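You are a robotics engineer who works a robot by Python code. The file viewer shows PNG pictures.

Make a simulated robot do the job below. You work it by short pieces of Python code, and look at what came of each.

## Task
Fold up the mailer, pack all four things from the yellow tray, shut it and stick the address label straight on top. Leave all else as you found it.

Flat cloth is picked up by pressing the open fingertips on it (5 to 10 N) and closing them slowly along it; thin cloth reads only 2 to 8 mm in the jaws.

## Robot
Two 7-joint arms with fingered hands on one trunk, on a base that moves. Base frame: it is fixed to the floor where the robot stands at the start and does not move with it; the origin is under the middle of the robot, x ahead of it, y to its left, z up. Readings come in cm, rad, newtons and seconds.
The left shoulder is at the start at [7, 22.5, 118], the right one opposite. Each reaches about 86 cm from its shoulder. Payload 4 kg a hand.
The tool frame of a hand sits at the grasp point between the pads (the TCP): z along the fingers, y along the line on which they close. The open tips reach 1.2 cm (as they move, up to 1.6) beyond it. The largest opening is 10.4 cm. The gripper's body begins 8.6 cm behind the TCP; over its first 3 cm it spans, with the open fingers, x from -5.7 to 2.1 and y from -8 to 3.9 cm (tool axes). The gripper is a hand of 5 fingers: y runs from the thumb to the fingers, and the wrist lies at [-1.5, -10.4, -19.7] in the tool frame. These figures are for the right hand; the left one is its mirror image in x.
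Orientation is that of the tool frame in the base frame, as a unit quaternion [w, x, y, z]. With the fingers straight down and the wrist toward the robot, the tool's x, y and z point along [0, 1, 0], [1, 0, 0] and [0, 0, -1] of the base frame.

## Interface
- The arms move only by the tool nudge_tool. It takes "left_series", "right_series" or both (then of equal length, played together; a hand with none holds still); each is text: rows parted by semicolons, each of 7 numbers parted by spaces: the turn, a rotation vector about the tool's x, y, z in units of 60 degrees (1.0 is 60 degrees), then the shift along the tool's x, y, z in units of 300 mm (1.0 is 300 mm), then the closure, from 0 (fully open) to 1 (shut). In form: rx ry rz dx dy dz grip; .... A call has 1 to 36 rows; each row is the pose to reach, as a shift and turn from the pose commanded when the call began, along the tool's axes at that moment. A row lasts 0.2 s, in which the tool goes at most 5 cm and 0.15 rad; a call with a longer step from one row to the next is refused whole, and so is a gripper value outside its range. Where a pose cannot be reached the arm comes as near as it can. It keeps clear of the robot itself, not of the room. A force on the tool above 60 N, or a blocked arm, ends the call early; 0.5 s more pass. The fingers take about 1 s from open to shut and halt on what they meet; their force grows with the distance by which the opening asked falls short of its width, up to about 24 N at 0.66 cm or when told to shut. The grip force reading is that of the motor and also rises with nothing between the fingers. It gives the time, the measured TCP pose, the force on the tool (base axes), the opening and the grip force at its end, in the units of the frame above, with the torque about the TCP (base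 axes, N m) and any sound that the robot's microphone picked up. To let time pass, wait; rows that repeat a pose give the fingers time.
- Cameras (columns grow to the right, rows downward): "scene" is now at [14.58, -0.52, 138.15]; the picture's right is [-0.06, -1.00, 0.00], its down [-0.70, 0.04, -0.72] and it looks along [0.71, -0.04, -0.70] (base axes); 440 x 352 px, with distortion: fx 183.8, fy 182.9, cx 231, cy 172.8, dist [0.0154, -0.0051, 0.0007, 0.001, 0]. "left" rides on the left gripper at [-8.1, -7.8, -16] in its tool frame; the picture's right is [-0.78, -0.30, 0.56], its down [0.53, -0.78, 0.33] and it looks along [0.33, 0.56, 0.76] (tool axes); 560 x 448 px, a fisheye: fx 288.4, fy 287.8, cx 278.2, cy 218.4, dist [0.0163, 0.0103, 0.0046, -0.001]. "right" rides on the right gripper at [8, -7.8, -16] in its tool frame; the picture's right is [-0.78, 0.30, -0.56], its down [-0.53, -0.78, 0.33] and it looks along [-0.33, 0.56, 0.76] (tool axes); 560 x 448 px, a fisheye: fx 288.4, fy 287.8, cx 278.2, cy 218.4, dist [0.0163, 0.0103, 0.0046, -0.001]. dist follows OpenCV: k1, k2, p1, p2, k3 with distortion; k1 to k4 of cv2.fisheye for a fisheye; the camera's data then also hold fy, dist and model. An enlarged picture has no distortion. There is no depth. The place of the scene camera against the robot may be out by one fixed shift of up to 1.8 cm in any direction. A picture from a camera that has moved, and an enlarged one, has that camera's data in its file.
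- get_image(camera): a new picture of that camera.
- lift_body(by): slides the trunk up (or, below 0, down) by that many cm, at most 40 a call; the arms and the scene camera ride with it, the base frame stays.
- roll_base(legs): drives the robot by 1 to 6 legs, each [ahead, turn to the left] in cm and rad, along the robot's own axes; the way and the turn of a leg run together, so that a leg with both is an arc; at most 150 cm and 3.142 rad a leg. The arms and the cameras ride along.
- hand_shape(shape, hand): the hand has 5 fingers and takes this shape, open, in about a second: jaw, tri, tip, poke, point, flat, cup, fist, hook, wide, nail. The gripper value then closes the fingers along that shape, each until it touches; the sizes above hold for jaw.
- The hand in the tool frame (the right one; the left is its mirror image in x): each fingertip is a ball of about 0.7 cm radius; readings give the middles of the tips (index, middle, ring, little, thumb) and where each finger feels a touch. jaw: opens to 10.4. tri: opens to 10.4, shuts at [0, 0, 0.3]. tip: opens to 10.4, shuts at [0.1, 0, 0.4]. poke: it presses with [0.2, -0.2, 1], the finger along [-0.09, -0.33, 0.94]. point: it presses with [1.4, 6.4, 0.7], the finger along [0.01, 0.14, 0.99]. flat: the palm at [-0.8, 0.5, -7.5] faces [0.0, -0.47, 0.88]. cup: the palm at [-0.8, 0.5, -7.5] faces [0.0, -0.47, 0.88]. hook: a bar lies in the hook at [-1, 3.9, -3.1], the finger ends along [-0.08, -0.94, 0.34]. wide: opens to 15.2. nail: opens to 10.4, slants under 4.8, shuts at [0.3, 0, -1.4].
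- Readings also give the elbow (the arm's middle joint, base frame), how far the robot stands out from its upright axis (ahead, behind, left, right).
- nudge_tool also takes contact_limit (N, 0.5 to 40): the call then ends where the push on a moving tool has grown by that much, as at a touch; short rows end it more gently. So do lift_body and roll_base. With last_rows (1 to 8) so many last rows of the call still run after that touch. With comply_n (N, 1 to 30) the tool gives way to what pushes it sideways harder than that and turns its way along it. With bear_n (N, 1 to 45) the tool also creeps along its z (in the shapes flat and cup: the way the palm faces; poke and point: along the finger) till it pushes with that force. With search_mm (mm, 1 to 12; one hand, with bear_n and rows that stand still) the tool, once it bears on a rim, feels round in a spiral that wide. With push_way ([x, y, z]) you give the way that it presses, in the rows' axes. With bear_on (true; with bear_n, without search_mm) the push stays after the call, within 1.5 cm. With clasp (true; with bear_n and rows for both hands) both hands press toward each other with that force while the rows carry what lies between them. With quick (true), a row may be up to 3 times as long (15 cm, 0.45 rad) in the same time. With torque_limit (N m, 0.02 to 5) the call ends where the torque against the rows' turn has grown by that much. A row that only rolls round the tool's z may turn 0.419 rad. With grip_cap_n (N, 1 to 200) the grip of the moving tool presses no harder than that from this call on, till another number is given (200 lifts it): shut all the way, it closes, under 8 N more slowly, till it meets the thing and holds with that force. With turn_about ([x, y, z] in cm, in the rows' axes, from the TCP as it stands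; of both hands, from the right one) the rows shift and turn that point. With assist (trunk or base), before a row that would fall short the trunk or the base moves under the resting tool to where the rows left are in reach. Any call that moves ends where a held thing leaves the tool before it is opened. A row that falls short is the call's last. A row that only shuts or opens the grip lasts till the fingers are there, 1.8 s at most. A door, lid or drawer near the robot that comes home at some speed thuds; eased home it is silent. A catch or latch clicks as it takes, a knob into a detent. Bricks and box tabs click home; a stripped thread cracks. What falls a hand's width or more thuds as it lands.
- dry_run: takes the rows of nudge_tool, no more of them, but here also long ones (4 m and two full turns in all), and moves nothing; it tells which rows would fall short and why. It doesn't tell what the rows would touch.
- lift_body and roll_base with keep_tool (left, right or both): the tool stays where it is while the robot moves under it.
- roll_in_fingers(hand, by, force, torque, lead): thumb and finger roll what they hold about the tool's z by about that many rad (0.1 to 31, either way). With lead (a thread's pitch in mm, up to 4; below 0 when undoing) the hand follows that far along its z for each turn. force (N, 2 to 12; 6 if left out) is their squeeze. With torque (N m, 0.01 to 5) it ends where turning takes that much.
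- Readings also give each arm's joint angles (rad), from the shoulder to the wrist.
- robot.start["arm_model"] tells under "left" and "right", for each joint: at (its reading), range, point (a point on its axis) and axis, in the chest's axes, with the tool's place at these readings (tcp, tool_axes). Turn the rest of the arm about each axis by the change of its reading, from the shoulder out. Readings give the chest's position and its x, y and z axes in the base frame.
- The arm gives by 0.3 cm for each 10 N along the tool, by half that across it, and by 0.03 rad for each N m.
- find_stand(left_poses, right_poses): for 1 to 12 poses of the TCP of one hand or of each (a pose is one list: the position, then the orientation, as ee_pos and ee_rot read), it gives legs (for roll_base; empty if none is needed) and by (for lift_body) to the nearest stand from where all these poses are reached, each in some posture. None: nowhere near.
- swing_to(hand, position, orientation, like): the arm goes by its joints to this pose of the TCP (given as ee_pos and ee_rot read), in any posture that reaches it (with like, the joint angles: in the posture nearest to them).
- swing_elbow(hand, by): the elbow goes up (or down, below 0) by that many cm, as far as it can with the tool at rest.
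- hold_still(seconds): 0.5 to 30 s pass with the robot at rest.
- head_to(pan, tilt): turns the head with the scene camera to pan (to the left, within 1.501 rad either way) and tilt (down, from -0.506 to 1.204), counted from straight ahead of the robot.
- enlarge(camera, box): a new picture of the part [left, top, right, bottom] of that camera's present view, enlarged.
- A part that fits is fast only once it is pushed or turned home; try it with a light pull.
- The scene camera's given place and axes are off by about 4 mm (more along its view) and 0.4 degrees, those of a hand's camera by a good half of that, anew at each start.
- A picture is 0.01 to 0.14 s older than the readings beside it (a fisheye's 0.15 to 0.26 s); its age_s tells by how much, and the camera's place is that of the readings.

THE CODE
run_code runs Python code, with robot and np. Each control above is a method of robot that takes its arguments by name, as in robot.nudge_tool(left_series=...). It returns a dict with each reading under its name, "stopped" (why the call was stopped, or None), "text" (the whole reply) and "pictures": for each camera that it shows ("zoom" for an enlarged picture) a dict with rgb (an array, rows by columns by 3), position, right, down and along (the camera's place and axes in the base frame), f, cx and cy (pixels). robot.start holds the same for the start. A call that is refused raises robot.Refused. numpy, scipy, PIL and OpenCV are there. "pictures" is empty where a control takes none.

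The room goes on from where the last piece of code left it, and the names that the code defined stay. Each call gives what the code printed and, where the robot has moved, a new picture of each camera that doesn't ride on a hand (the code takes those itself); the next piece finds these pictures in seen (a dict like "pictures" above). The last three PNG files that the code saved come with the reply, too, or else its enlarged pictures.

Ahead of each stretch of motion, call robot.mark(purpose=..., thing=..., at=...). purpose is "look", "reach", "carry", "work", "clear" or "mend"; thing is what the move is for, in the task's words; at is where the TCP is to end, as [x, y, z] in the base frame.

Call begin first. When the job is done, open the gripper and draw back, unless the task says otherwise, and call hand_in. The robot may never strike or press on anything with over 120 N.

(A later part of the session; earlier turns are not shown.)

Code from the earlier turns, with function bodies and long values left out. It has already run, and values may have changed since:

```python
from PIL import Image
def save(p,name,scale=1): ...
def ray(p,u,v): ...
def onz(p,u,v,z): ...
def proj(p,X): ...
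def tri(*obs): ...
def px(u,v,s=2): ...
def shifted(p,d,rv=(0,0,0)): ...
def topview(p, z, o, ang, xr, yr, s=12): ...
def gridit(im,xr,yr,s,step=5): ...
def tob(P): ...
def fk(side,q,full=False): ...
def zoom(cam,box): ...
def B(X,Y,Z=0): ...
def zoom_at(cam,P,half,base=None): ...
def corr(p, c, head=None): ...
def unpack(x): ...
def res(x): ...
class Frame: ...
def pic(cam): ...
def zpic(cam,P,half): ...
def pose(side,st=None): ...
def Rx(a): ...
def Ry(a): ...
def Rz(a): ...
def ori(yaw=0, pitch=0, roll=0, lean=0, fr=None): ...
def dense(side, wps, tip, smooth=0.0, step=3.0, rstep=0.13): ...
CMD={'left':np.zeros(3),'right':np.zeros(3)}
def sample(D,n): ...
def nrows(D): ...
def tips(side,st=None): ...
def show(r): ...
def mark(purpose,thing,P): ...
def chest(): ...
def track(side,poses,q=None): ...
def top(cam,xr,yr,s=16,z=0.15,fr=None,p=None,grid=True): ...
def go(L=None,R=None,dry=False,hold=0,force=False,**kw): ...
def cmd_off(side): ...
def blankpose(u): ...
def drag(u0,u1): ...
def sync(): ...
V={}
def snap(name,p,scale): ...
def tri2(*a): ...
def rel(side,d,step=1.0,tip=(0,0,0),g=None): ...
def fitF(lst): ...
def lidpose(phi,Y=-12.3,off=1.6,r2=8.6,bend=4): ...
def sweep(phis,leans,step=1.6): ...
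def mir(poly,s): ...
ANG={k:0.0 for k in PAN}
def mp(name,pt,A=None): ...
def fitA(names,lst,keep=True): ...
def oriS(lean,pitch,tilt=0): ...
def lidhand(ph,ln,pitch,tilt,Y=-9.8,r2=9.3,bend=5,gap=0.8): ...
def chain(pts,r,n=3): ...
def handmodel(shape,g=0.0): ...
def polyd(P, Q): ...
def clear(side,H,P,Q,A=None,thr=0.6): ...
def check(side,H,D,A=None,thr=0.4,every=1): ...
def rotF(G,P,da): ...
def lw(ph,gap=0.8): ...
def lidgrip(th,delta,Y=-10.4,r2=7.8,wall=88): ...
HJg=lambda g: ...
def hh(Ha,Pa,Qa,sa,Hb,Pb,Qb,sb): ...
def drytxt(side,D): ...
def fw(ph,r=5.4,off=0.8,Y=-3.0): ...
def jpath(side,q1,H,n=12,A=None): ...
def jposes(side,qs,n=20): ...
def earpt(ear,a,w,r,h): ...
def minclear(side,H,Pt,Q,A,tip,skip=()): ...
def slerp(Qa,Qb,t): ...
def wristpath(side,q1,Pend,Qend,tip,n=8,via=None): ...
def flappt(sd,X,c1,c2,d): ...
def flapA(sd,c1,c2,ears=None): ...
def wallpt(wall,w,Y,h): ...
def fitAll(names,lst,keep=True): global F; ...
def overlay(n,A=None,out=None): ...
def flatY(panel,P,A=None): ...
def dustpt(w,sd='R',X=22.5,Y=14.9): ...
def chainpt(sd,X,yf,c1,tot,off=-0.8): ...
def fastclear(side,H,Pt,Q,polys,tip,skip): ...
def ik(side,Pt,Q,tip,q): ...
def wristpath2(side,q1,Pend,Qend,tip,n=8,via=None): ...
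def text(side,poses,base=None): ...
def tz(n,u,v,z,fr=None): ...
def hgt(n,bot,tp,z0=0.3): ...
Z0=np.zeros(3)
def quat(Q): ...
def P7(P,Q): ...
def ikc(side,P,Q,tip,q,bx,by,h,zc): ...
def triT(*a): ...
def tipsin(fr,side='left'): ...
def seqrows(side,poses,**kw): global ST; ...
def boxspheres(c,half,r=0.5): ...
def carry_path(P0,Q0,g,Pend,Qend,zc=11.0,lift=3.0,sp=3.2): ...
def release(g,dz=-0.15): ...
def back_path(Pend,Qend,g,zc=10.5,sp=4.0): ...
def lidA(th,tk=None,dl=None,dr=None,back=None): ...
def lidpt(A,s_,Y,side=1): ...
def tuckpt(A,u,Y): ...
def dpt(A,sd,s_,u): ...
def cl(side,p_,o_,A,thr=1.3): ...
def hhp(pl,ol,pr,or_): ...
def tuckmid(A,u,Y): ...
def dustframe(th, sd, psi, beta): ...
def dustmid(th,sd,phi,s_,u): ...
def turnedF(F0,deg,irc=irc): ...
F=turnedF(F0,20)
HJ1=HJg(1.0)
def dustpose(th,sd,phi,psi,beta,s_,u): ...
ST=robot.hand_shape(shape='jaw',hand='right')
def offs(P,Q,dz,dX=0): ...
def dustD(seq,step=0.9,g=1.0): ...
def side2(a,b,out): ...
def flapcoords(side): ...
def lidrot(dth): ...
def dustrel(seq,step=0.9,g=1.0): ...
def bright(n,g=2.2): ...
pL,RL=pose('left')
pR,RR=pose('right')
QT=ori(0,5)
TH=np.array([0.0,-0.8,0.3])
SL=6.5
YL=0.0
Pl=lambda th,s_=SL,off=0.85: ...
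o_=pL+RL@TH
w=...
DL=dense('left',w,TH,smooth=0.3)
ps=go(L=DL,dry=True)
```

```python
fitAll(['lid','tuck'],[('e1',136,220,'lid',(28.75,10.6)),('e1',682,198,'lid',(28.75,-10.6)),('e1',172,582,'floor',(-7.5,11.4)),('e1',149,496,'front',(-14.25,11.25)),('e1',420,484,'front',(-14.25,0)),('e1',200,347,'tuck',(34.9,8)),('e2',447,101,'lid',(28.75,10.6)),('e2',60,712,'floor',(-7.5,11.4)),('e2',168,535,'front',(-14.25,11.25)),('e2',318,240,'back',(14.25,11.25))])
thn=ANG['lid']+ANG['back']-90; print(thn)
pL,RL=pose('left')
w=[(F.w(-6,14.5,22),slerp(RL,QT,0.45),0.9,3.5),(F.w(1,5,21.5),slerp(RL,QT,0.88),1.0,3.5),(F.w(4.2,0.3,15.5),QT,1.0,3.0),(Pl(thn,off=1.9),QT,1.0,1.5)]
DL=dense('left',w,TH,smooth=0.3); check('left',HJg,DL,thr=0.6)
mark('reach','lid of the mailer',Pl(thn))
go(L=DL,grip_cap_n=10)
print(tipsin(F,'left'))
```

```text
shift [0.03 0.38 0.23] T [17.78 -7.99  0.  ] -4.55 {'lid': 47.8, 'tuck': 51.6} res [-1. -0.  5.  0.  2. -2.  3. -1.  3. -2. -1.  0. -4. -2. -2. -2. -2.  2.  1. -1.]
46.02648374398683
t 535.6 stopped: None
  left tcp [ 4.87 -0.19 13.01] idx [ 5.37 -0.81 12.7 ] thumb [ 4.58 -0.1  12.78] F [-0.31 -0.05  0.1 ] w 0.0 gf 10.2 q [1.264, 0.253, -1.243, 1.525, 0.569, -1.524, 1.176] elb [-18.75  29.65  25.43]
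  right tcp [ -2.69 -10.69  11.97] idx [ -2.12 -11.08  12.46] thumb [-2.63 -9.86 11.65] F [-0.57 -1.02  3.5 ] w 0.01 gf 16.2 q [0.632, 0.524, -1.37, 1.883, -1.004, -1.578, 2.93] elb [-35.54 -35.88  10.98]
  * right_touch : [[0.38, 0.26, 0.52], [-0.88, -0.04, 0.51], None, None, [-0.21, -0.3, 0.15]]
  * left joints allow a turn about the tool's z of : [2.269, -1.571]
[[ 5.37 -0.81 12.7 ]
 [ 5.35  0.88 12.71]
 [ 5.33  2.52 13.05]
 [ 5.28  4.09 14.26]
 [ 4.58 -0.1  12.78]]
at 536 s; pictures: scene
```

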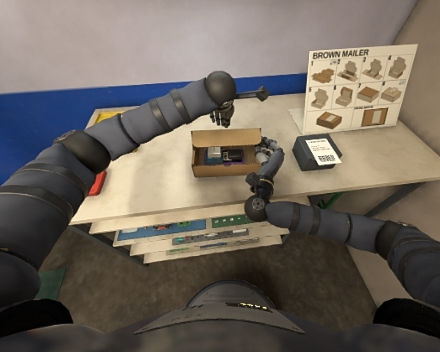

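```python
nrm=np.array([np.cos(np.radians(thn)),0,np.sin(np.radians(thn))])
mark('work','hold the lid down',pose('left')[0]-F.R@nrm*1.3)
go(L=rel('left',-nrm*1.35,0.4),contact_limit=3.5)
print(tipsin(F,'left')[4])
```

```text
t 537.5 stopped: stopped in row 5 (left hand): the force on the tool changed by as much as was asked; the commanded pose now lies on the row's line, as far along as the tool got
  left tcp [ 4.13 -0.1  12.08] idx [ 4.63 -0.71 11.77] thumb [ 3.98  0.04 11.81] F [-0.32 -0.76 -0.3 ] w 0.0 gf 9.7 q [1.243, 0.265, -1.248, 1.56, 0.553, -1.532, 1.196] elb [-18.94  29.77  24.88]
  right tcp [ -2.73 -10.65  12.01] idx [ -2.16 -11.17  12.18] thumb [-2.64 -9.97 11.63] F [-0.83  1.14  2.1 ] w 0.01 gf 15.1 q [0.632, 0.522, -1.37, 1.885, -1.005, -1.58, 2.93] elb [-35.54 -35.88  10.98]
  * right_touch : [[0.15, 0.31, 0.51], [-0.86, 0.03, 0.51], None, None, [-0.28, -0.34, 0.16]]
  * left joints allow a turn about the tool's z of : [2.269, -1.745]
  * stopped in row 5 (left hand) : the force on the tool changed by as much as was asked; the commanded pose now lies on the row's line, as far along as the tool got
[ 3.98  0.04 11.81]
at 537 s; pictures: scene
```

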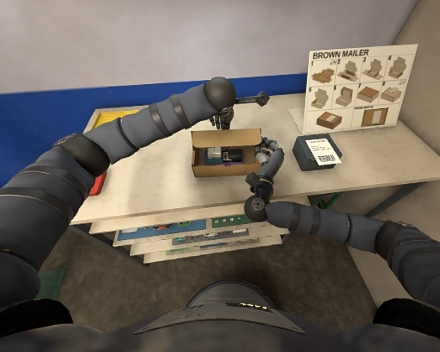

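```python
pR,RR=pose('right'); CMD['right']=np.zeros(3)
QP=ori(0,35); GP=0.45; TPU=np.array([-1.1,5.85-5.15*GP,0.35])
w=[(pR,None,0.84,1.0),(pR+RR@[0,0,-0.4],None,0.74,1.0),(pR+RR@[0,0,-4.8],None,0.74,2.0),(F.w(-10.5,-14.5,13.5),slerp(RR,QP,0.12),0.7,3.0)]
DR=dense('right',w,Z0,smooth=0.3); check('right',HJg,DR,thr=0.6)
mark('clear','right dust flap',w[-1][0])
go(R=DR)
snap('e1',zpic('scene',F.w(0,0,9),56),2); overlay('e1',None,'e1o')
snap('e3',zpic('right',F.w(0,-10.6,9),100),1.4); overlay('e3',None,'e3o')
```

```text
row 0 [('idx', 'dustR', 0.1), ('mid', 'dustR', 0.5), ('thumb', 'dustR', 0.0)]
t 540.0 stopped: None
  left tcp [ 4.18 -0.12 12.1 ] idx [ 4.68 -0.73 11.79] thumb [ 4.03  0.02 11.83] F [ 0.6 -0.7  1.8] w 0.0 gf 9.7 q [1.243, 0.265, -1.248, 1.56, 0.553, -1.534, 1.196] elb [-18.94  29.77  24.88]
  right tcp [-10.36 -14.37  13.42] idx [ -9.21 -15.92  14.81] thumb [-10.95 -12.34  12.43] F [-0.28 -0.46  0.3 ] w 2.8 gf 0.1 q [0.518, 0.759, -1.379, 2.213, -1.052, -1.592, 2.728] elb [-41.09 -41.65  12.86]
  * right joints allow a turn about the tool's z of : [2.094, -5.585]
at 540 s; pictures: scene, e1o.png, e3.png, e3o.png
```

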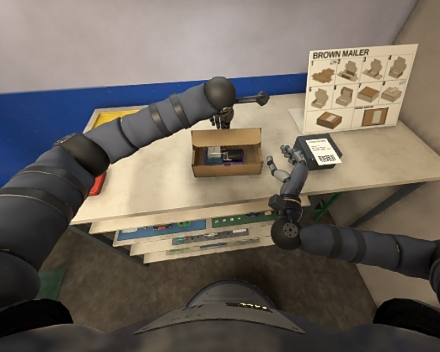

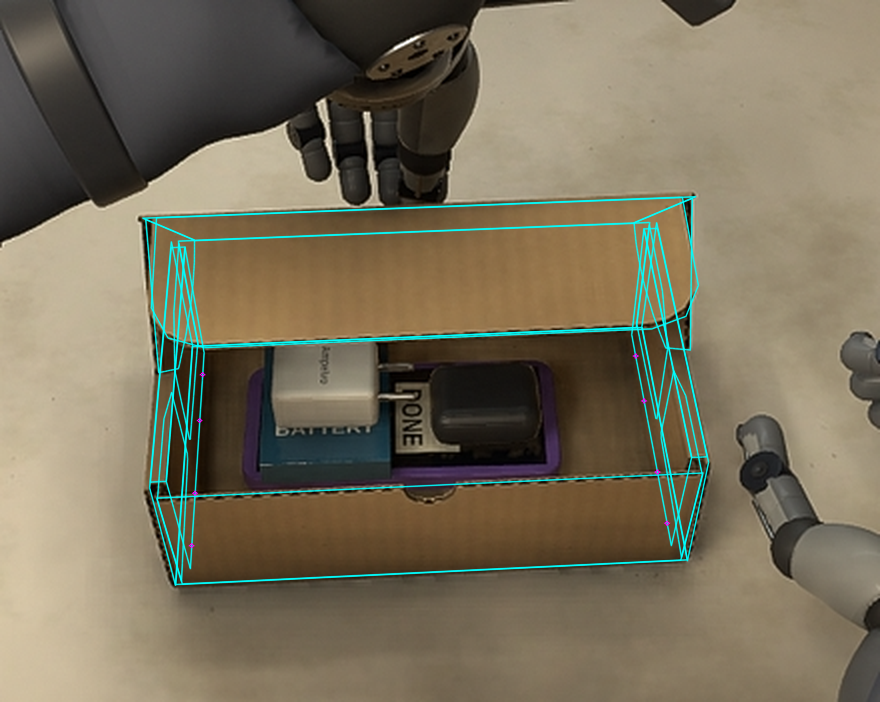

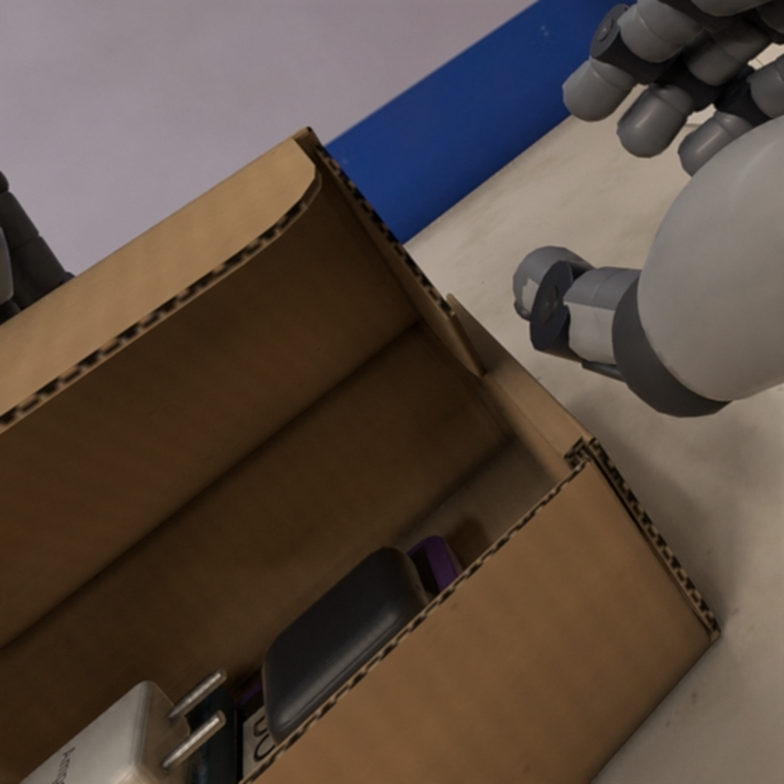

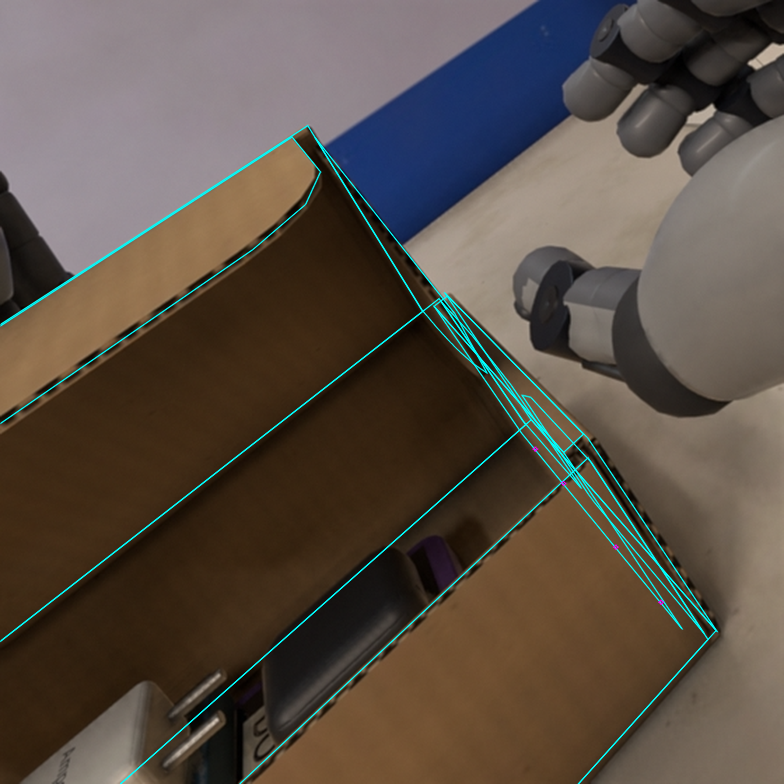

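```python
def lidarc(dths,step=0.7,extra=0.0):
    CMD['left']=np.zeros(3); p,R_=pose('left'); tt=np.array([0,-0.3,0.3]); c=p+R_@tt; H=F.w(mp('lid',(14.25,0,0),ANG))
    return dense('left',[(H+lidrot(a)@(c-H),None,None,step) for a in dths],tt)
DL=lidarc([4,8,12],0.25)
UP=4.3
A58=lidA(58,tk=52); Ppush=F.w(mp('tuck',(28.7+UP,-0.5,-2.0),A58)); print(F.b(Ppush))
pR,RR=pose('right')
DR=dense('right',[(F.w(-13,-11,18),slerp(RR,QP,0.55),0.55,3.0),(F.w(-11.5,-3,18),slerp(RR,QP,0.95),GP,3.0),(Ppush,QP,GP,2.0)],TPU,smooth=0.3)
ps=go(L=DL,R=DR,dry=True)
n=len(ps['left'])
for i,(a,b) in enumerate(zip(ps['left'],ps['right'])):
    c=clear('right',HJg(b[2]),b[0],b[1],lidA(46+12*(i+1)/n),1.0); h=hh(HJ1,a[0],a[1],'left',HJg(b[2]),b[0],b[1],'right')
    if c or h[0]<4: print(i,c,h)
for th,ph in[(58,52),(59,65),(60,80),(62,95),(64,103),(70,101)]:
    A=lidA(th,tk=ph); P=F.w(tuckpt(A,UP,-0.5))-QP@TPU; PL_=Pl(th,6.2)-QT@np.array([0,-0.3,0.3])
    print(th,ph,F.b(P+QP@TPU).round(1),clear('right',HJg(GP),P,QP,A,0.8),hh(HJ1,PL_,QT,'left',HJg(GP),P,QP,'right'),'end',mp('tuck',(34.9,0,-0.15),A).round(2))
```

```text
[-9.28 -0.5  14.94]
13 rows: right hand would fall short: row 6, 7 (row 6: joint 4 at its end (1 is at the shoulder); short by 0.7 cm and 0.052 rad; another posture of the arm reaches the last pose; with assist the robot looks for a place from which the rows are in reach)
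  end left q [ 1.3   0.3  -1.36  1.6   0.61 -1.5   1.29] elb [-18.6   30.73  26.43] wr [-8.88  1.43 29.94] maxerr 3.302498304730262e-14
  end right q [ 0.55  0.24 -1.17  2.29 -0.53 -1.69  0.99] elb [-35.37 -27.35   7.37] wr [-32.24  -0.9   23.37] maxerr 0.5604583565406391
58 52 [-8.9 -0.5 13.9] [('idx', 'tuck', 0.1), ('mid', 'tuck', 0.0), ('ring', 'tuck', 0.4)] (5.2, 'wrist', 'palm') end [-10.43   0.    12.55]
59 65 [-8.7 -0.5 12.6] [('idx', 'tuck', 0.1), ('mid', 'tuck', 0.0), ('ring', 'tuck', 0.4)] (6.0, 'wrist', 'idx') end [-9.91  0.   10.98]
60 80 [-8.2 -0.5 11.4] [('idx', 'tuck', 0.1), ('mid', 'tuck', 0.0), ('ring', 'tuck', 0.4)] (6.6, 'wrist', 'idx') end [-8.91  0.    9.45]
62 95 [-7.5 -0.5 10. ] [('idx', 'tuck', 0.1), ('mid', 'tuck', 0.0), ('ring', 'tuck', 0.3)] (7.0, 'wrist', 'idx') end [-7.62  0.    8.01]
64 103 [-7.1 -0.5  9.2] [('idx', 'tuck', 0.1), ('mid', 'tuck', 0.0), ('ring', 'tuck', 0.3)] (7.1, 'wrist', 'idx') end [-6.82  0.    7.2 ]
70 101 [-7.4 -0.5  7.7] [('idx', 'front', 0.3), ('idx', 'tuck', 0.1), ('mid', 'front', 0.2), ('mid', 'tuck', 0.0), ('ring', 'front', 0.4), ('ring', 'tuck', 0.3)] (7.6, 'thumb', 'mid') end [-6.99  0.    5.72]
at 540 s; pictures: scene
```

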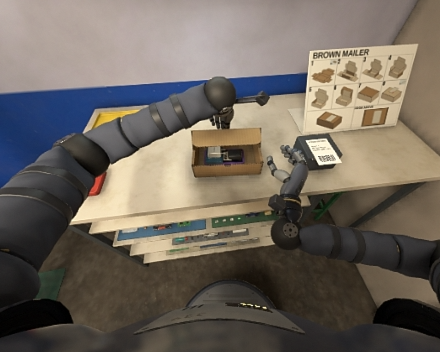

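```python
DR=dense('right',[(F.w(-12,-11.5,18),slerp(RR,QP,0.3),0.55,3.0),(F.w(-10.3,-3,18.5),slerp(RR,QP,0.7),GP,3.0),(Ppush+[0,0,1.2],slerp(RR,QP,0.95),GP,2.0),(Ppush,QP,GP,2.0)],TPU,smooth=0.3)
ps=go(L=DL,R=DR,dry=True)
n=len(ps['left'])
for i,(a,b) in enumerate(zip(ps['left'],ps['right'])):
    c=clear('right',HJg(b[2]),b[0],b[1],lidA(46+12*(i+1)/n),1.0); h=hh(HJ1,a[0],a[1],'left',HJg(b[2]),b[0],b[1],'right')
    if c or h[0]<4: print(i,c,h)
```

```text
11 rows: every row is in reach
  end left q [ 1.29  0.29 -1.35  1.6   0.6  -1.5   1.28] elb [-18.67  30.67  26.13] wr [-8.88  1.43 29.94] maxerr 2.9996779759990254e-14
  end right q [ 0.57  0.25 -1.18  2.29 -0.52 -1.7   1.01] elb [-34.91 -27.61   7.74] wr [-32.24  -0.9   23.37] maxerr 4.6185811582391754e-14
7 [] (3.9, 'wrist', 'idx')
8 [] (3.9, 'wrist', 'idx')
at 540 s; pictures: scene
```

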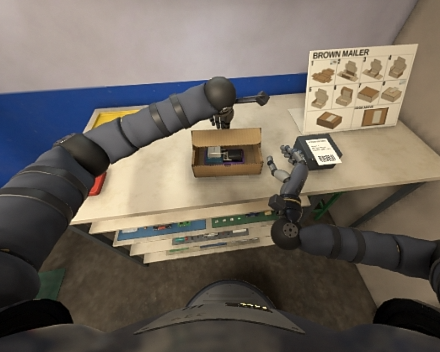

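```python
mark('reach','tuck flap of the mailer',Ppush-QP@TPU)
go(L=DL,R=DR)
ANG.update(lidA(58,tk=52))
print(tipsin(F,'right'))
snap('e2',pic('left'),1.5); overlay('e2',None,'e2o')
snap('e3',pic('right'),1.5); overlay('e3',None,'e3o')
side2('e2o','e3o','hands'); side2('e2','e3','hands0')
```

```text
t 542.7 stopped: None
  left tcp [ 3.17 -0.15 11.34] idx [ 3.74 -0.74 11.06] thumb [ 3.08 -0.06 11.29] F [ 1.71 -0.07  4.3 ] w 0.0 gf 9.9 q [1.22, 0.276, -1.255, 1.599, 0.534, -1.543, 1.218] elb [-19.15  30.21  23.84]
  right tcp [-12.36   0.45  13.26] idx [-9.22  1.09 15.04] thumb [-15.11   0.48  10.96] F [-1.01 -0.65  0.5 ] w 5.65 gf 0.0 q [0.88, 0.337, -1.436, 2.29, -0.333, -1.834, 1.309] elb [-28.54 -30.68  14.64]
  * right_touch : [None, [-0.85, 3.49, 1.29], None, None, None]
  * left joints allow a turn about the tool's z of : [2.443, -1.745]
  * right joints allow a turn about the tool's z of : [0.698, -2.618]
[[ -9.22   1.09  15.04]
 [ -9.17  -0.68  14.96]
 [ -9.39  -2.23  15.23]
 [ -9.92  -3.88  16.45]
 [-15.11   0.48  10.96]]
at 543 s; pictures: scene, e3o.png, hands.png, hands0.png
```

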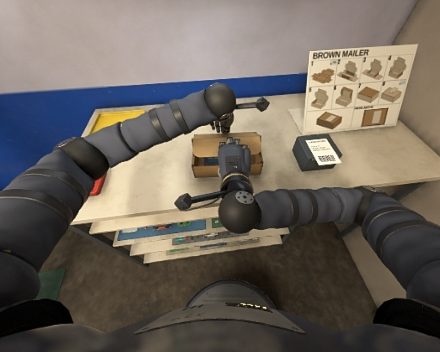

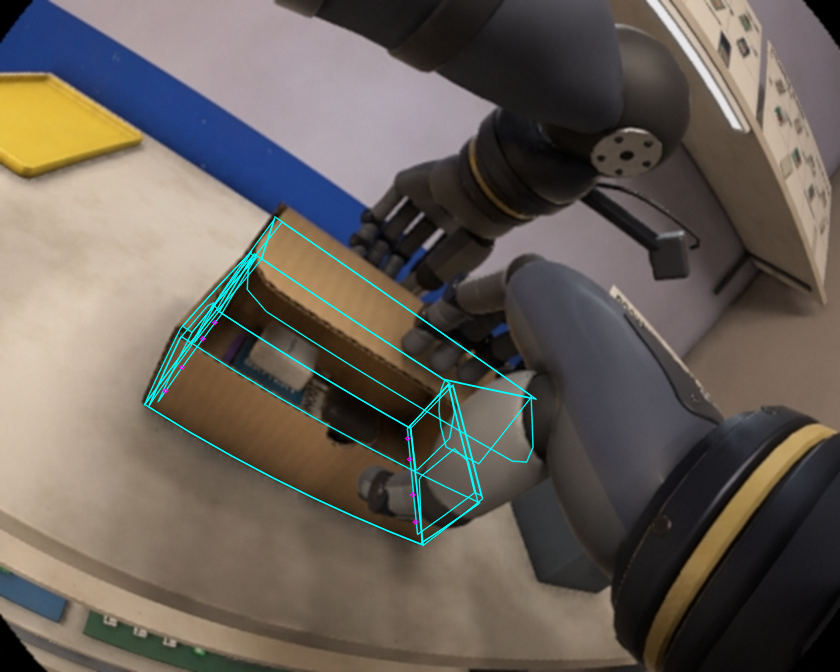

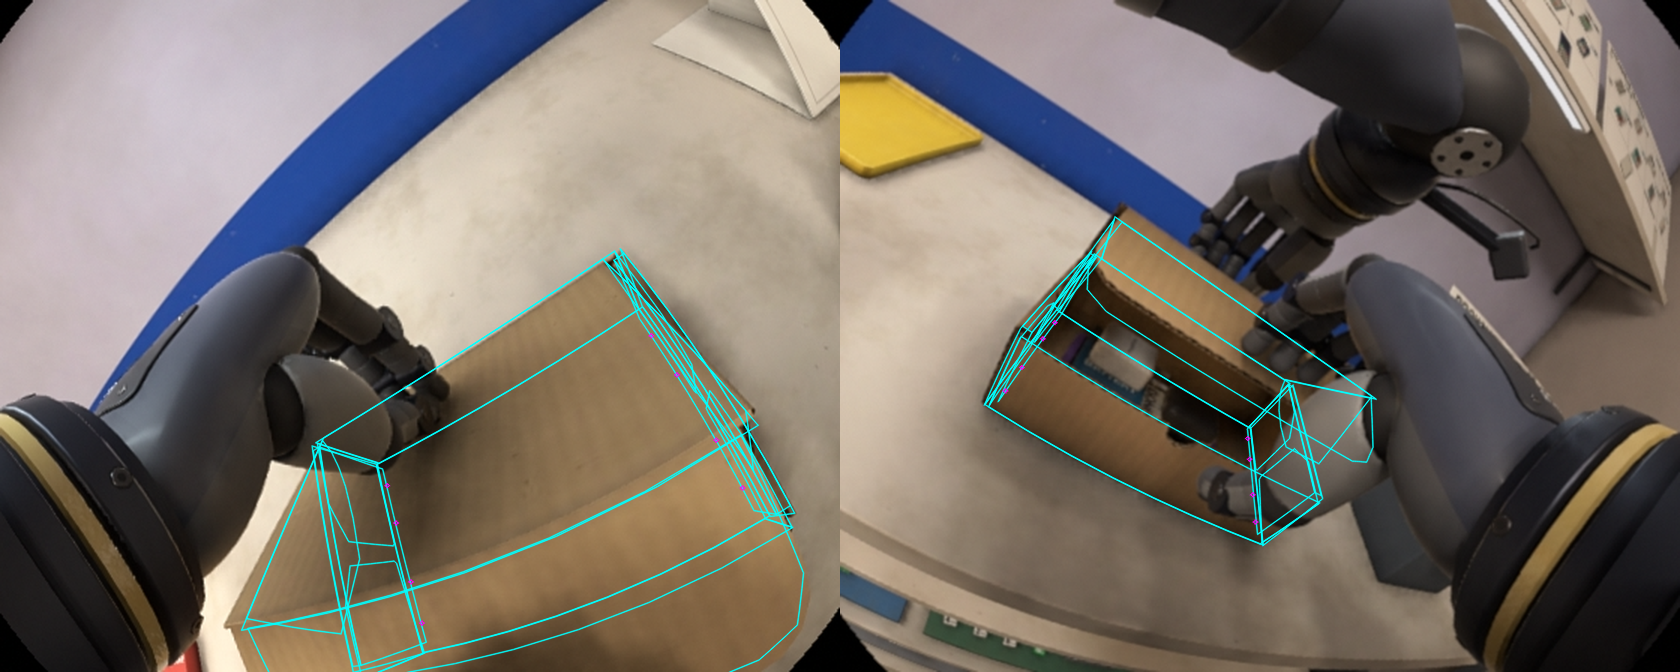

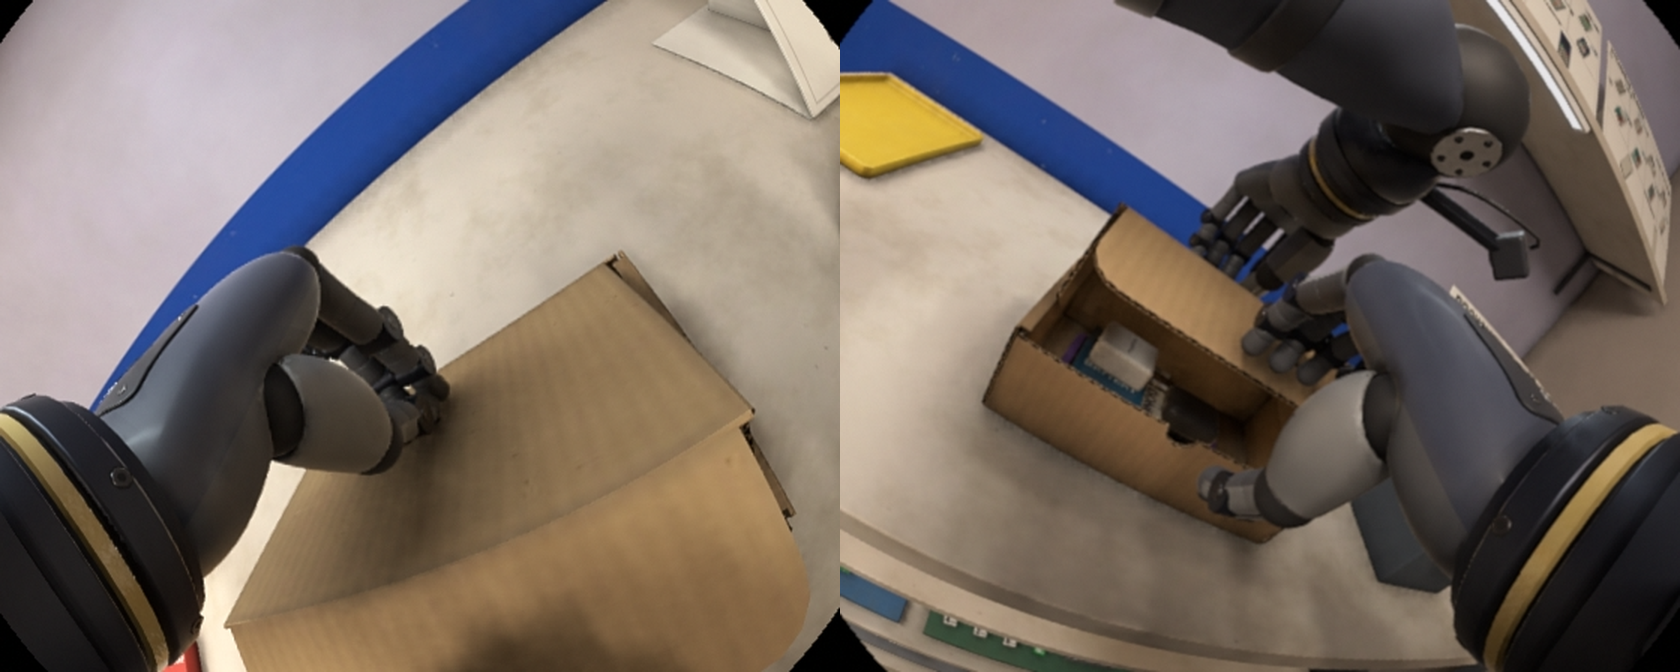

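```python
fitAll(['lid','tuck'],[('e2',753,410,'lid',(28.75,-10.6)),('e2',226,626,'lid',(28.75,10.6)),('e2',621,251,'back',(14.25,-11.4)),('e2',792,520,'front',(-14.25,-11.3)),('e3',1121-840,206,'lid',(28.75,10.6)),('e3',985-840,404,'floor',(-7.5,11.4)),('e3',1018-840,330,'front',(-14.25,11.25)),('e3',1113-840,292,'tuck',(34.9,8)),('e3',1265-840,541,'floor',(-7.5,-11.4))])
thn=ANG['lid']+ANG['back']-90; print(thn, tipsin(F,'left'))
```

```text
shift [ 0.06  0.07 -0.12] T [17.85 -7.92  0.  ] -4.66 {'lid': 57.5, 'tuck': 50.0} res [ 2. -2.  3. -4. -6. -2. -1.  7. -4.  0.  1. -0.  2.  4.  2.  1. -5.  2.]
55.81381121911494 [[ 3.68 -0.81 11.06]
 [ 3.58  0.86 11.04]
 [ 3.56  2.5  11.38]
 [ 3.51  4.08 12.59]
 [ 3.02 -0.13 11.29]]
at 543 s; pictures: none, as the robot has not moved
```

```python
TPU=np.array(ST['right_fingertips'])[1]; print(TPU)
seq=[(56.5,55),(57.5,66),(58.5,78),(60,91),(62,104)]
DR=dense('right',[(F.w(tuckpt(lidA(th,tk=ph),UP,-0.6)),QP,GP,0.7) for th,ph in seq],TPU)
DL=lidarc([(th-thn) for th,ph in seq],0.2)
mark('work','fold the tuck flap in behind the front wall',DR[0][-1]-QP@TPU)
go(L=DL,R=DR,contact_limit=12,hold=2)
ANG.update(lidA(62,tk=100))
print(tipsin(F,'right'))
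snap('e2',pic('left'),1.5); overlay('e2',None,'e2o')
snap('e3',zpic('right',F.w(-7,3,8),110),1.2); overlay('e3',None,'e3o')
Image.open('e2o.png').save('e2o.png'); Image.open('e3.png').save('e3.png'); Image.open('e3o.png').save('e3o.png')
```

```text
[-1.13  3.59  0.44]
t 545.7 stopped: None
  left tcp [ 2.59 -0.1  10.75] idx [ 3.16 -0.69 10.47] thumb [ 2.5  -0.01 10.7 ] F [ 0.68 -0.82  1.8 ] w 0.0 gf 9.9 q [1.206, 0.281, -1.262, 1.614, 0.524, -1.546, 1.23] elb [-19.84  30.06  23.7 ]
  right tcp [-10.29   0.52   8.04] idx [-7.33  1.1   9.72] thumb [-13.03   0.54   5.73] F [-4.66 -0.69  2.2 ] w 5.62 gf 0.1 q [0.826, 0.374, -1.491, 2.152, -0.401, -1.677, 1.403] elb [-29.95 -31.64  13.21]
  * left_mean force : [1.02, 0.26, 1.65]
  * right_mean force : [-3.32, -0.21, 2.02]
  * right_touch : [[0.77, 3.72, 1.22], [-1.05, 3.94, 0.99], None, None, None]
  * left joints allow a turn about the tool's z of : [2.443, -1.92]
  * right joints allow a turn about the tool's z of : [1.047, -1.92]
[[ -7.33   1.1    9.72]
 [ -7.24  -0.55   9.75]
 [ -7.32  -2.15  10.02]
 [ -7.85  -3.8   11.24]
 [-13.03   0.54   5.73]]
at 546 s; pictures: scene, e2o.png, e3.png, e3o.png
```

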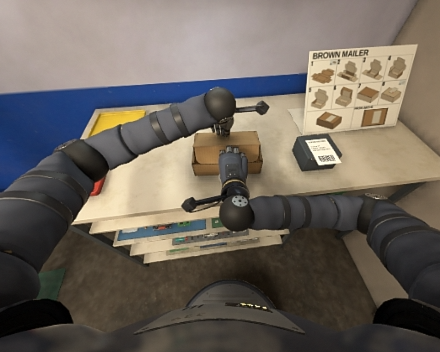

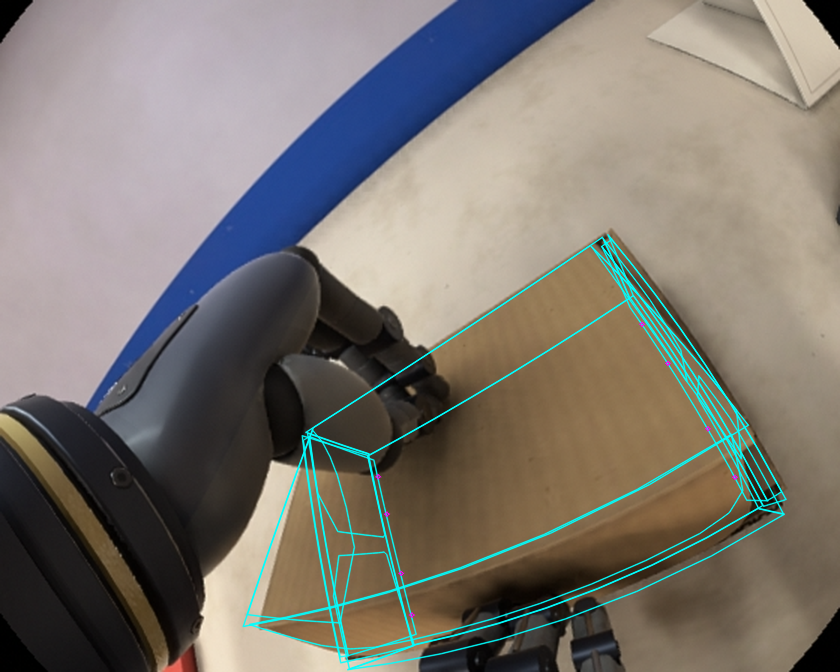

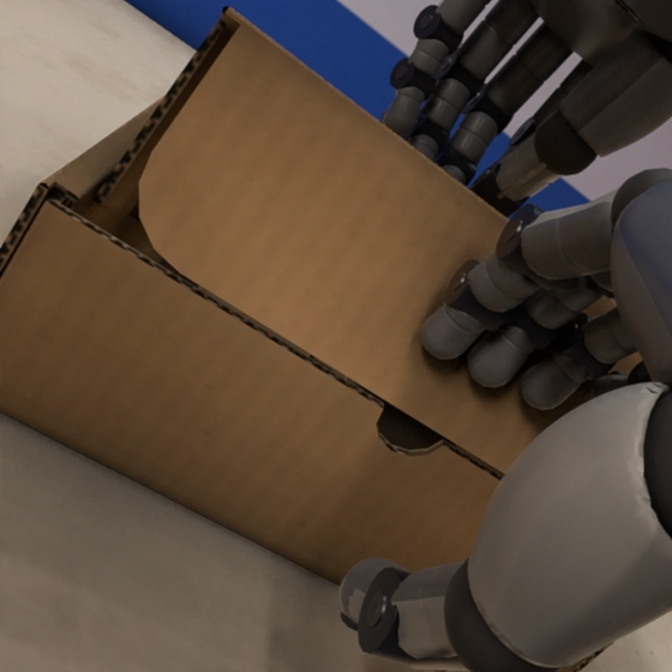

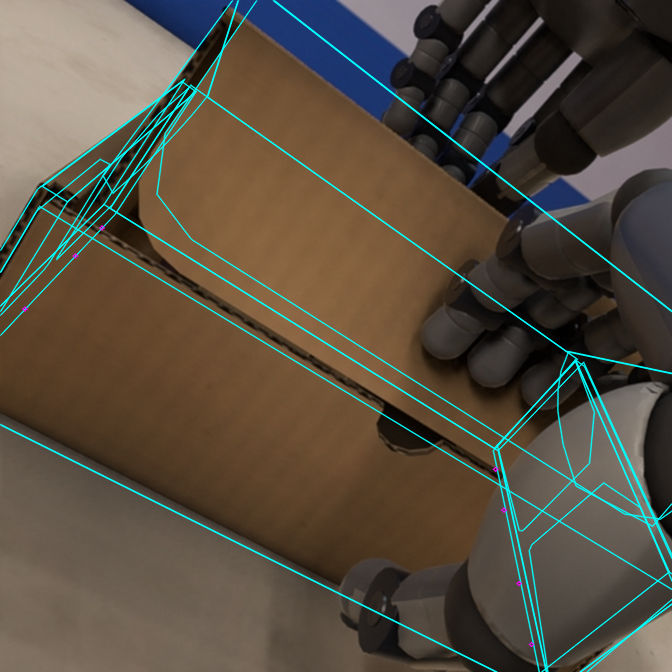

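```python
snap('e4',zpic('right',F.w(-7.5,2,7),35),1.4)
snap('e5',zpic('left',F.w(-7.5,-6.5,7),45),1.4)
side2('e4','e5','hands0'); bright('hands0',1.6)
print(F.b(V['e4'][0]['position']),F.b(V['e5'][0]['position']))
fitAll(['lid','tuck'],[('e2',751,432,'lid',(28.75,-10.6)),('e2',259,624,'lid',(28.75,10.6)),('e2',610,229,'back',(14.25,-11.4)),('e2',783,507,'front',(-14.25,-11.3)),('e3',226,8,'lid',(28.75,10.6)),('e3',47,193,'front',(-14.25,11.25)),('e3',139,205,'tuck',(33,9.95)),('e3',412,420,'front',(-14.25,0))])
overlay('e3',None,'e3o'); print(ANG['lid']+ANG['back']-90, mp('tuck',(34.9,0,-0.15),ANG),mp('front',(-14.25,0,0.15),ANG))
```

```text
[-26.05   8.4   16.71] [-6.63 -8.22 25.6 ]
shift [ 0.52 -0.17 -0.6 ] T [18.35 -8.13  0.  ] -5.26 {'lid': 69.7, 'tuck': 91.6} res [  4.   5.   7.   1.  -6.  -1.  -1.  -4. -12.  14.   6.   6.   1. -28.   5.   5.]
67.92715164098846 [-7.99  0.    6.55] [-7.86  0.    6.87]
at 546 s; pictures: e5.png, hands0.png, e3o.png
```

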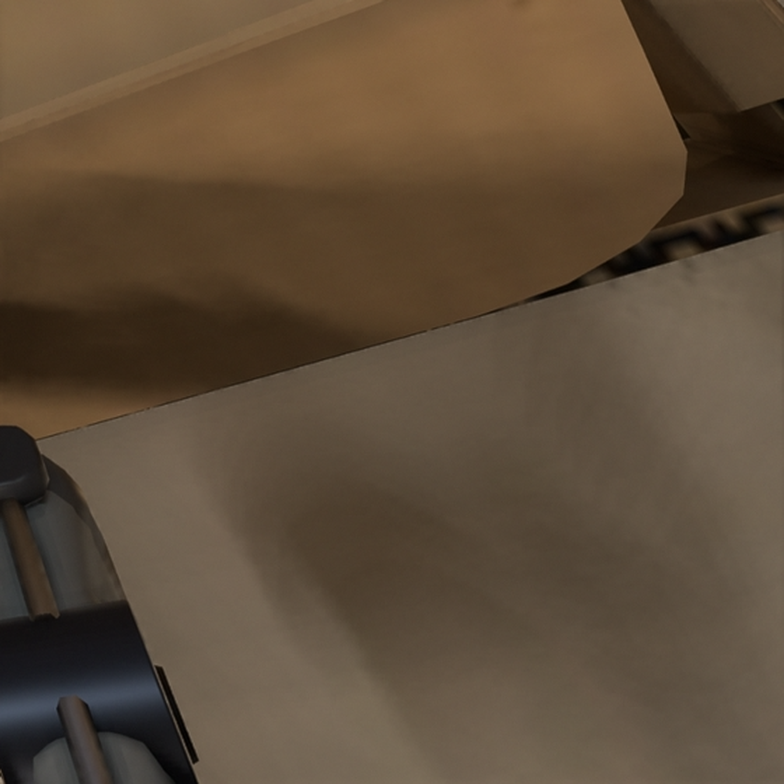

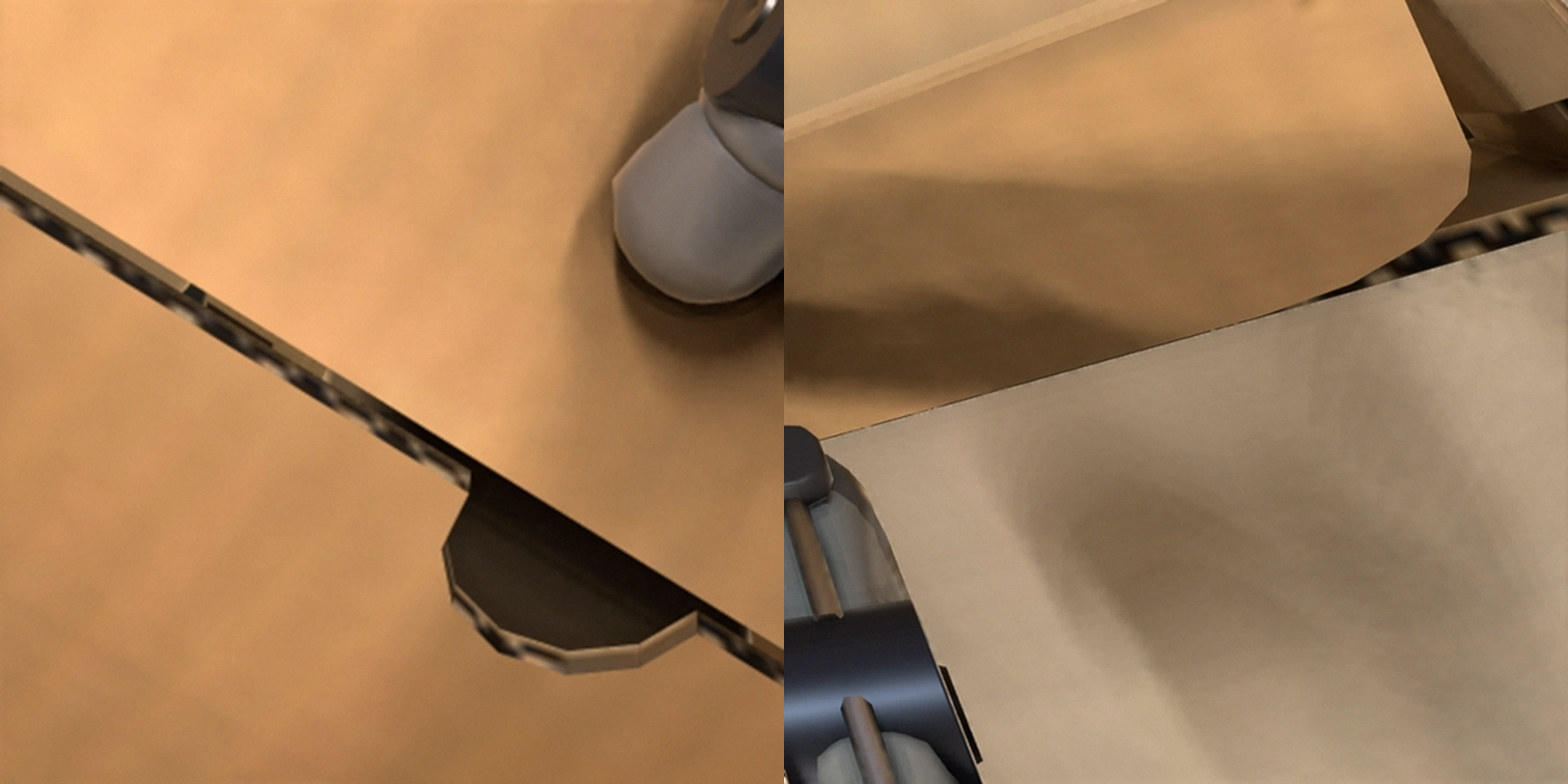

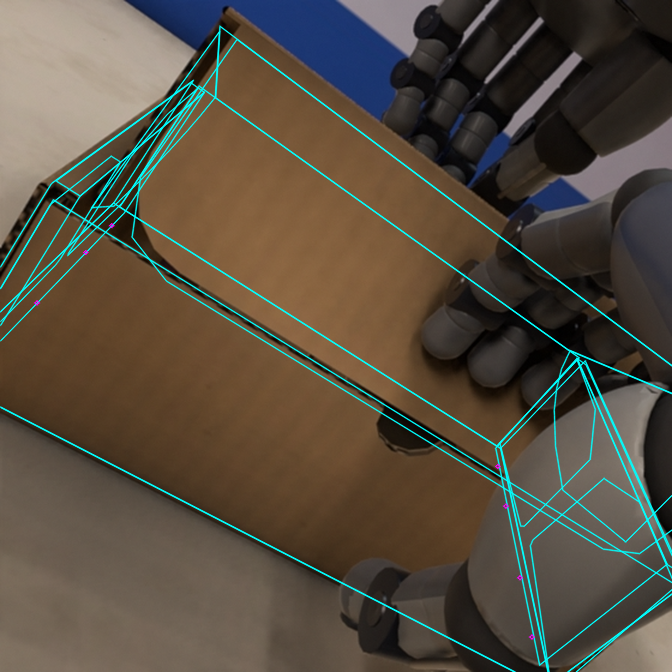

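```python
ANG.update(lidA(66.3,tk=91))
p,R_=pose('left'); tt=np.array(ST['left_fingertips'])[4]; print(F.b(p+R_@tt))
CMD['left']=np.zeros(3)
D=dense('left',[(Pl(66.3,4.4,1.35),None,None,0.8),(Pl(66.3,4.4,0.45),None,None,0.25)],tt)
mark('work','hold the mailer by its lid',D[0][-1])
go(L=D,contact_limit=5,hold=2)
print(tipsin(F,'left'))
snap('e4',zpic('right',F.w(-7.5,2,7),35),1.4)
snap('e5',zpic('left',F.w(-7.5,-6.5,7),45),1.4)
side2('e4','e5','hands0'); bright('hands0',1.6)
```

```text
[ 1.98  0.17 10.7 ]
t 547.8 stopped: stopped in row 7 (left hand): the force on the tool changed by as much as was asked; the commanded pose now lies on the row's line, as far along as the tool got
  left tcp [ 4.25 -0.28  9.98] idx [ 4.83 -0.87  9.7 ] thumb [ 4.16 -0.19  9.93] F [ 1.44 -0.51  1.5 ] w 0.0 gf 10.0 q [1.206, 0.253, -1.258, 1.515, 0.517, -1.484, 1.19] elb [-20.21  29.33  23.86]
  right tcp [-10.87   0.57   7.99] idx [-7.74  1.23  9.69] thumb [-13.61   0.56   5.69] F [-3.15  0.56  0.6 ] w 5.8 gf 0.0 q [0.824, 0.374, -1.491, 2.154, -0.4, -1.676, 1.403] elb [-30.13 -31.79  13.21]
  * right_touch : [[0.77, 3.88, 1.18], None, None, None, None]
  * left joints allow a turn about the tool's z of : [2.269, -1.571]
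  * stopped in row 7 (left hand) : the force on the tool changed by as much as was asked; the commanded pose now lies on the row's line, as far along as the tool got
[[ 4.83 -0.87  9.7 ]
 [ 4.71  0.8   9.68]
 [ 4.68  2.44 10.02]
 [ 4.61  4.01 11.23]
 [ 4.16 -0.19  9.93]]
at 548 s; pictures: scene, e4.png, e5.png, hands0.png
```

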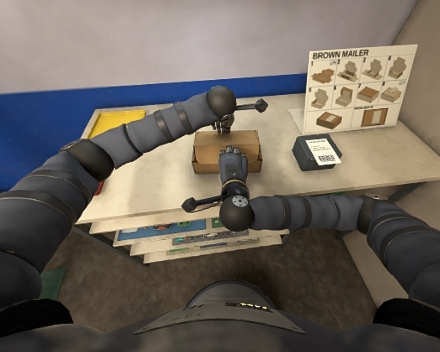

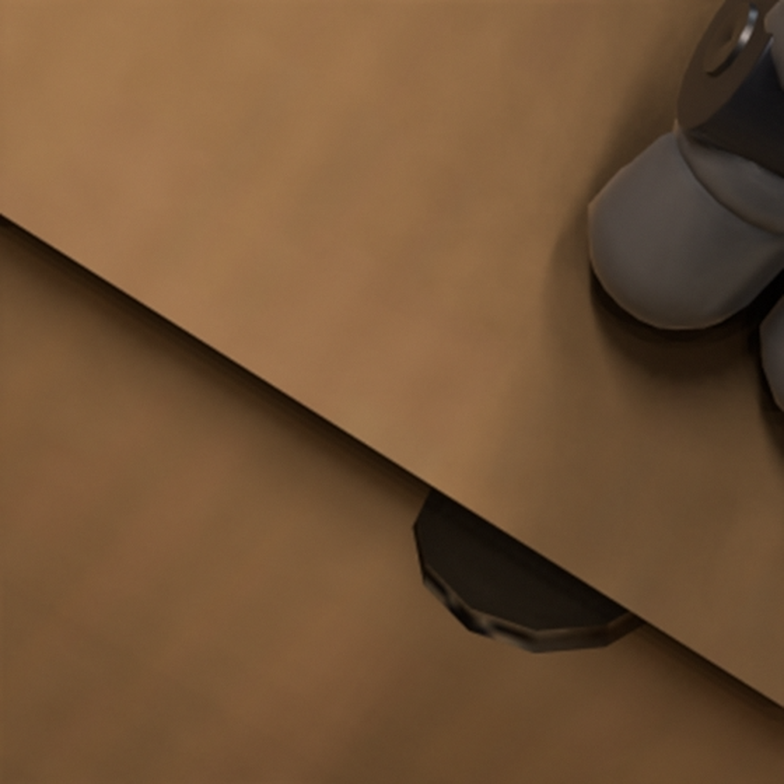

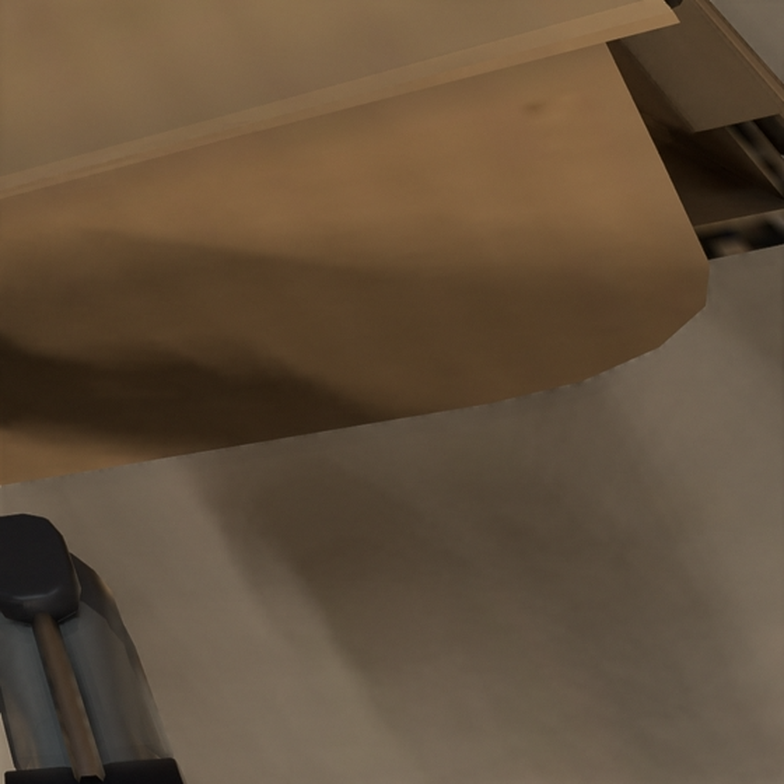

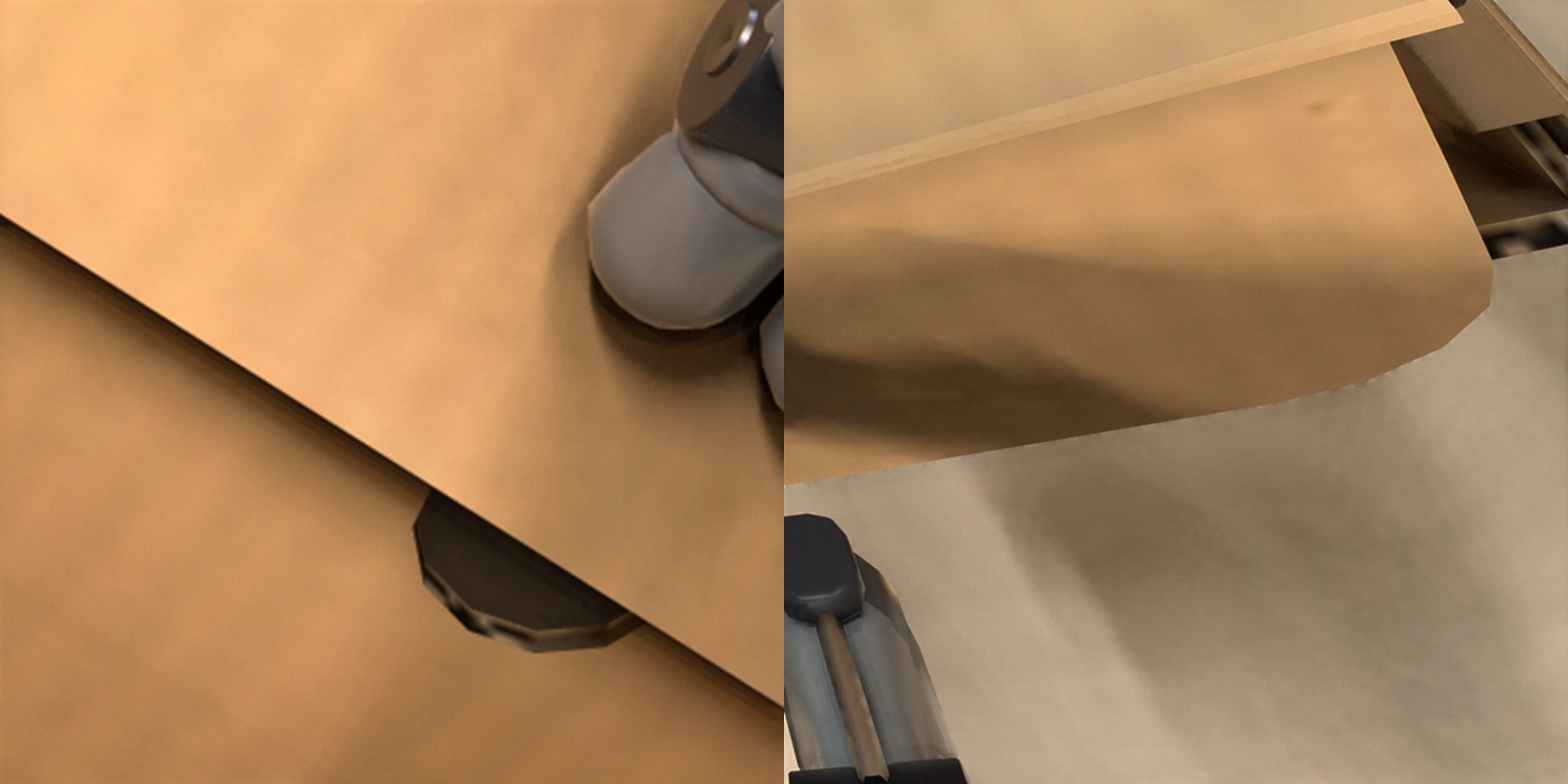

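```python
snap('e2',zpic('left',F.w(0,-5,8),150),1.6); overlay('e2',None,'e2o')
snap('e3',zpic('right',F.w(-7,6,7),80),1.6); overlay('e3',None,'e3o')
snap('e1',zpic('scene',F.w(0,0,7),45),2); overlay('e1',None,'e1o')
for n in('e1','e2','e3'): Image.open(n+'.png').save(n+'.png')
```

```text
at 548 s; pictures: e1.png, e2.png, e3.png
```

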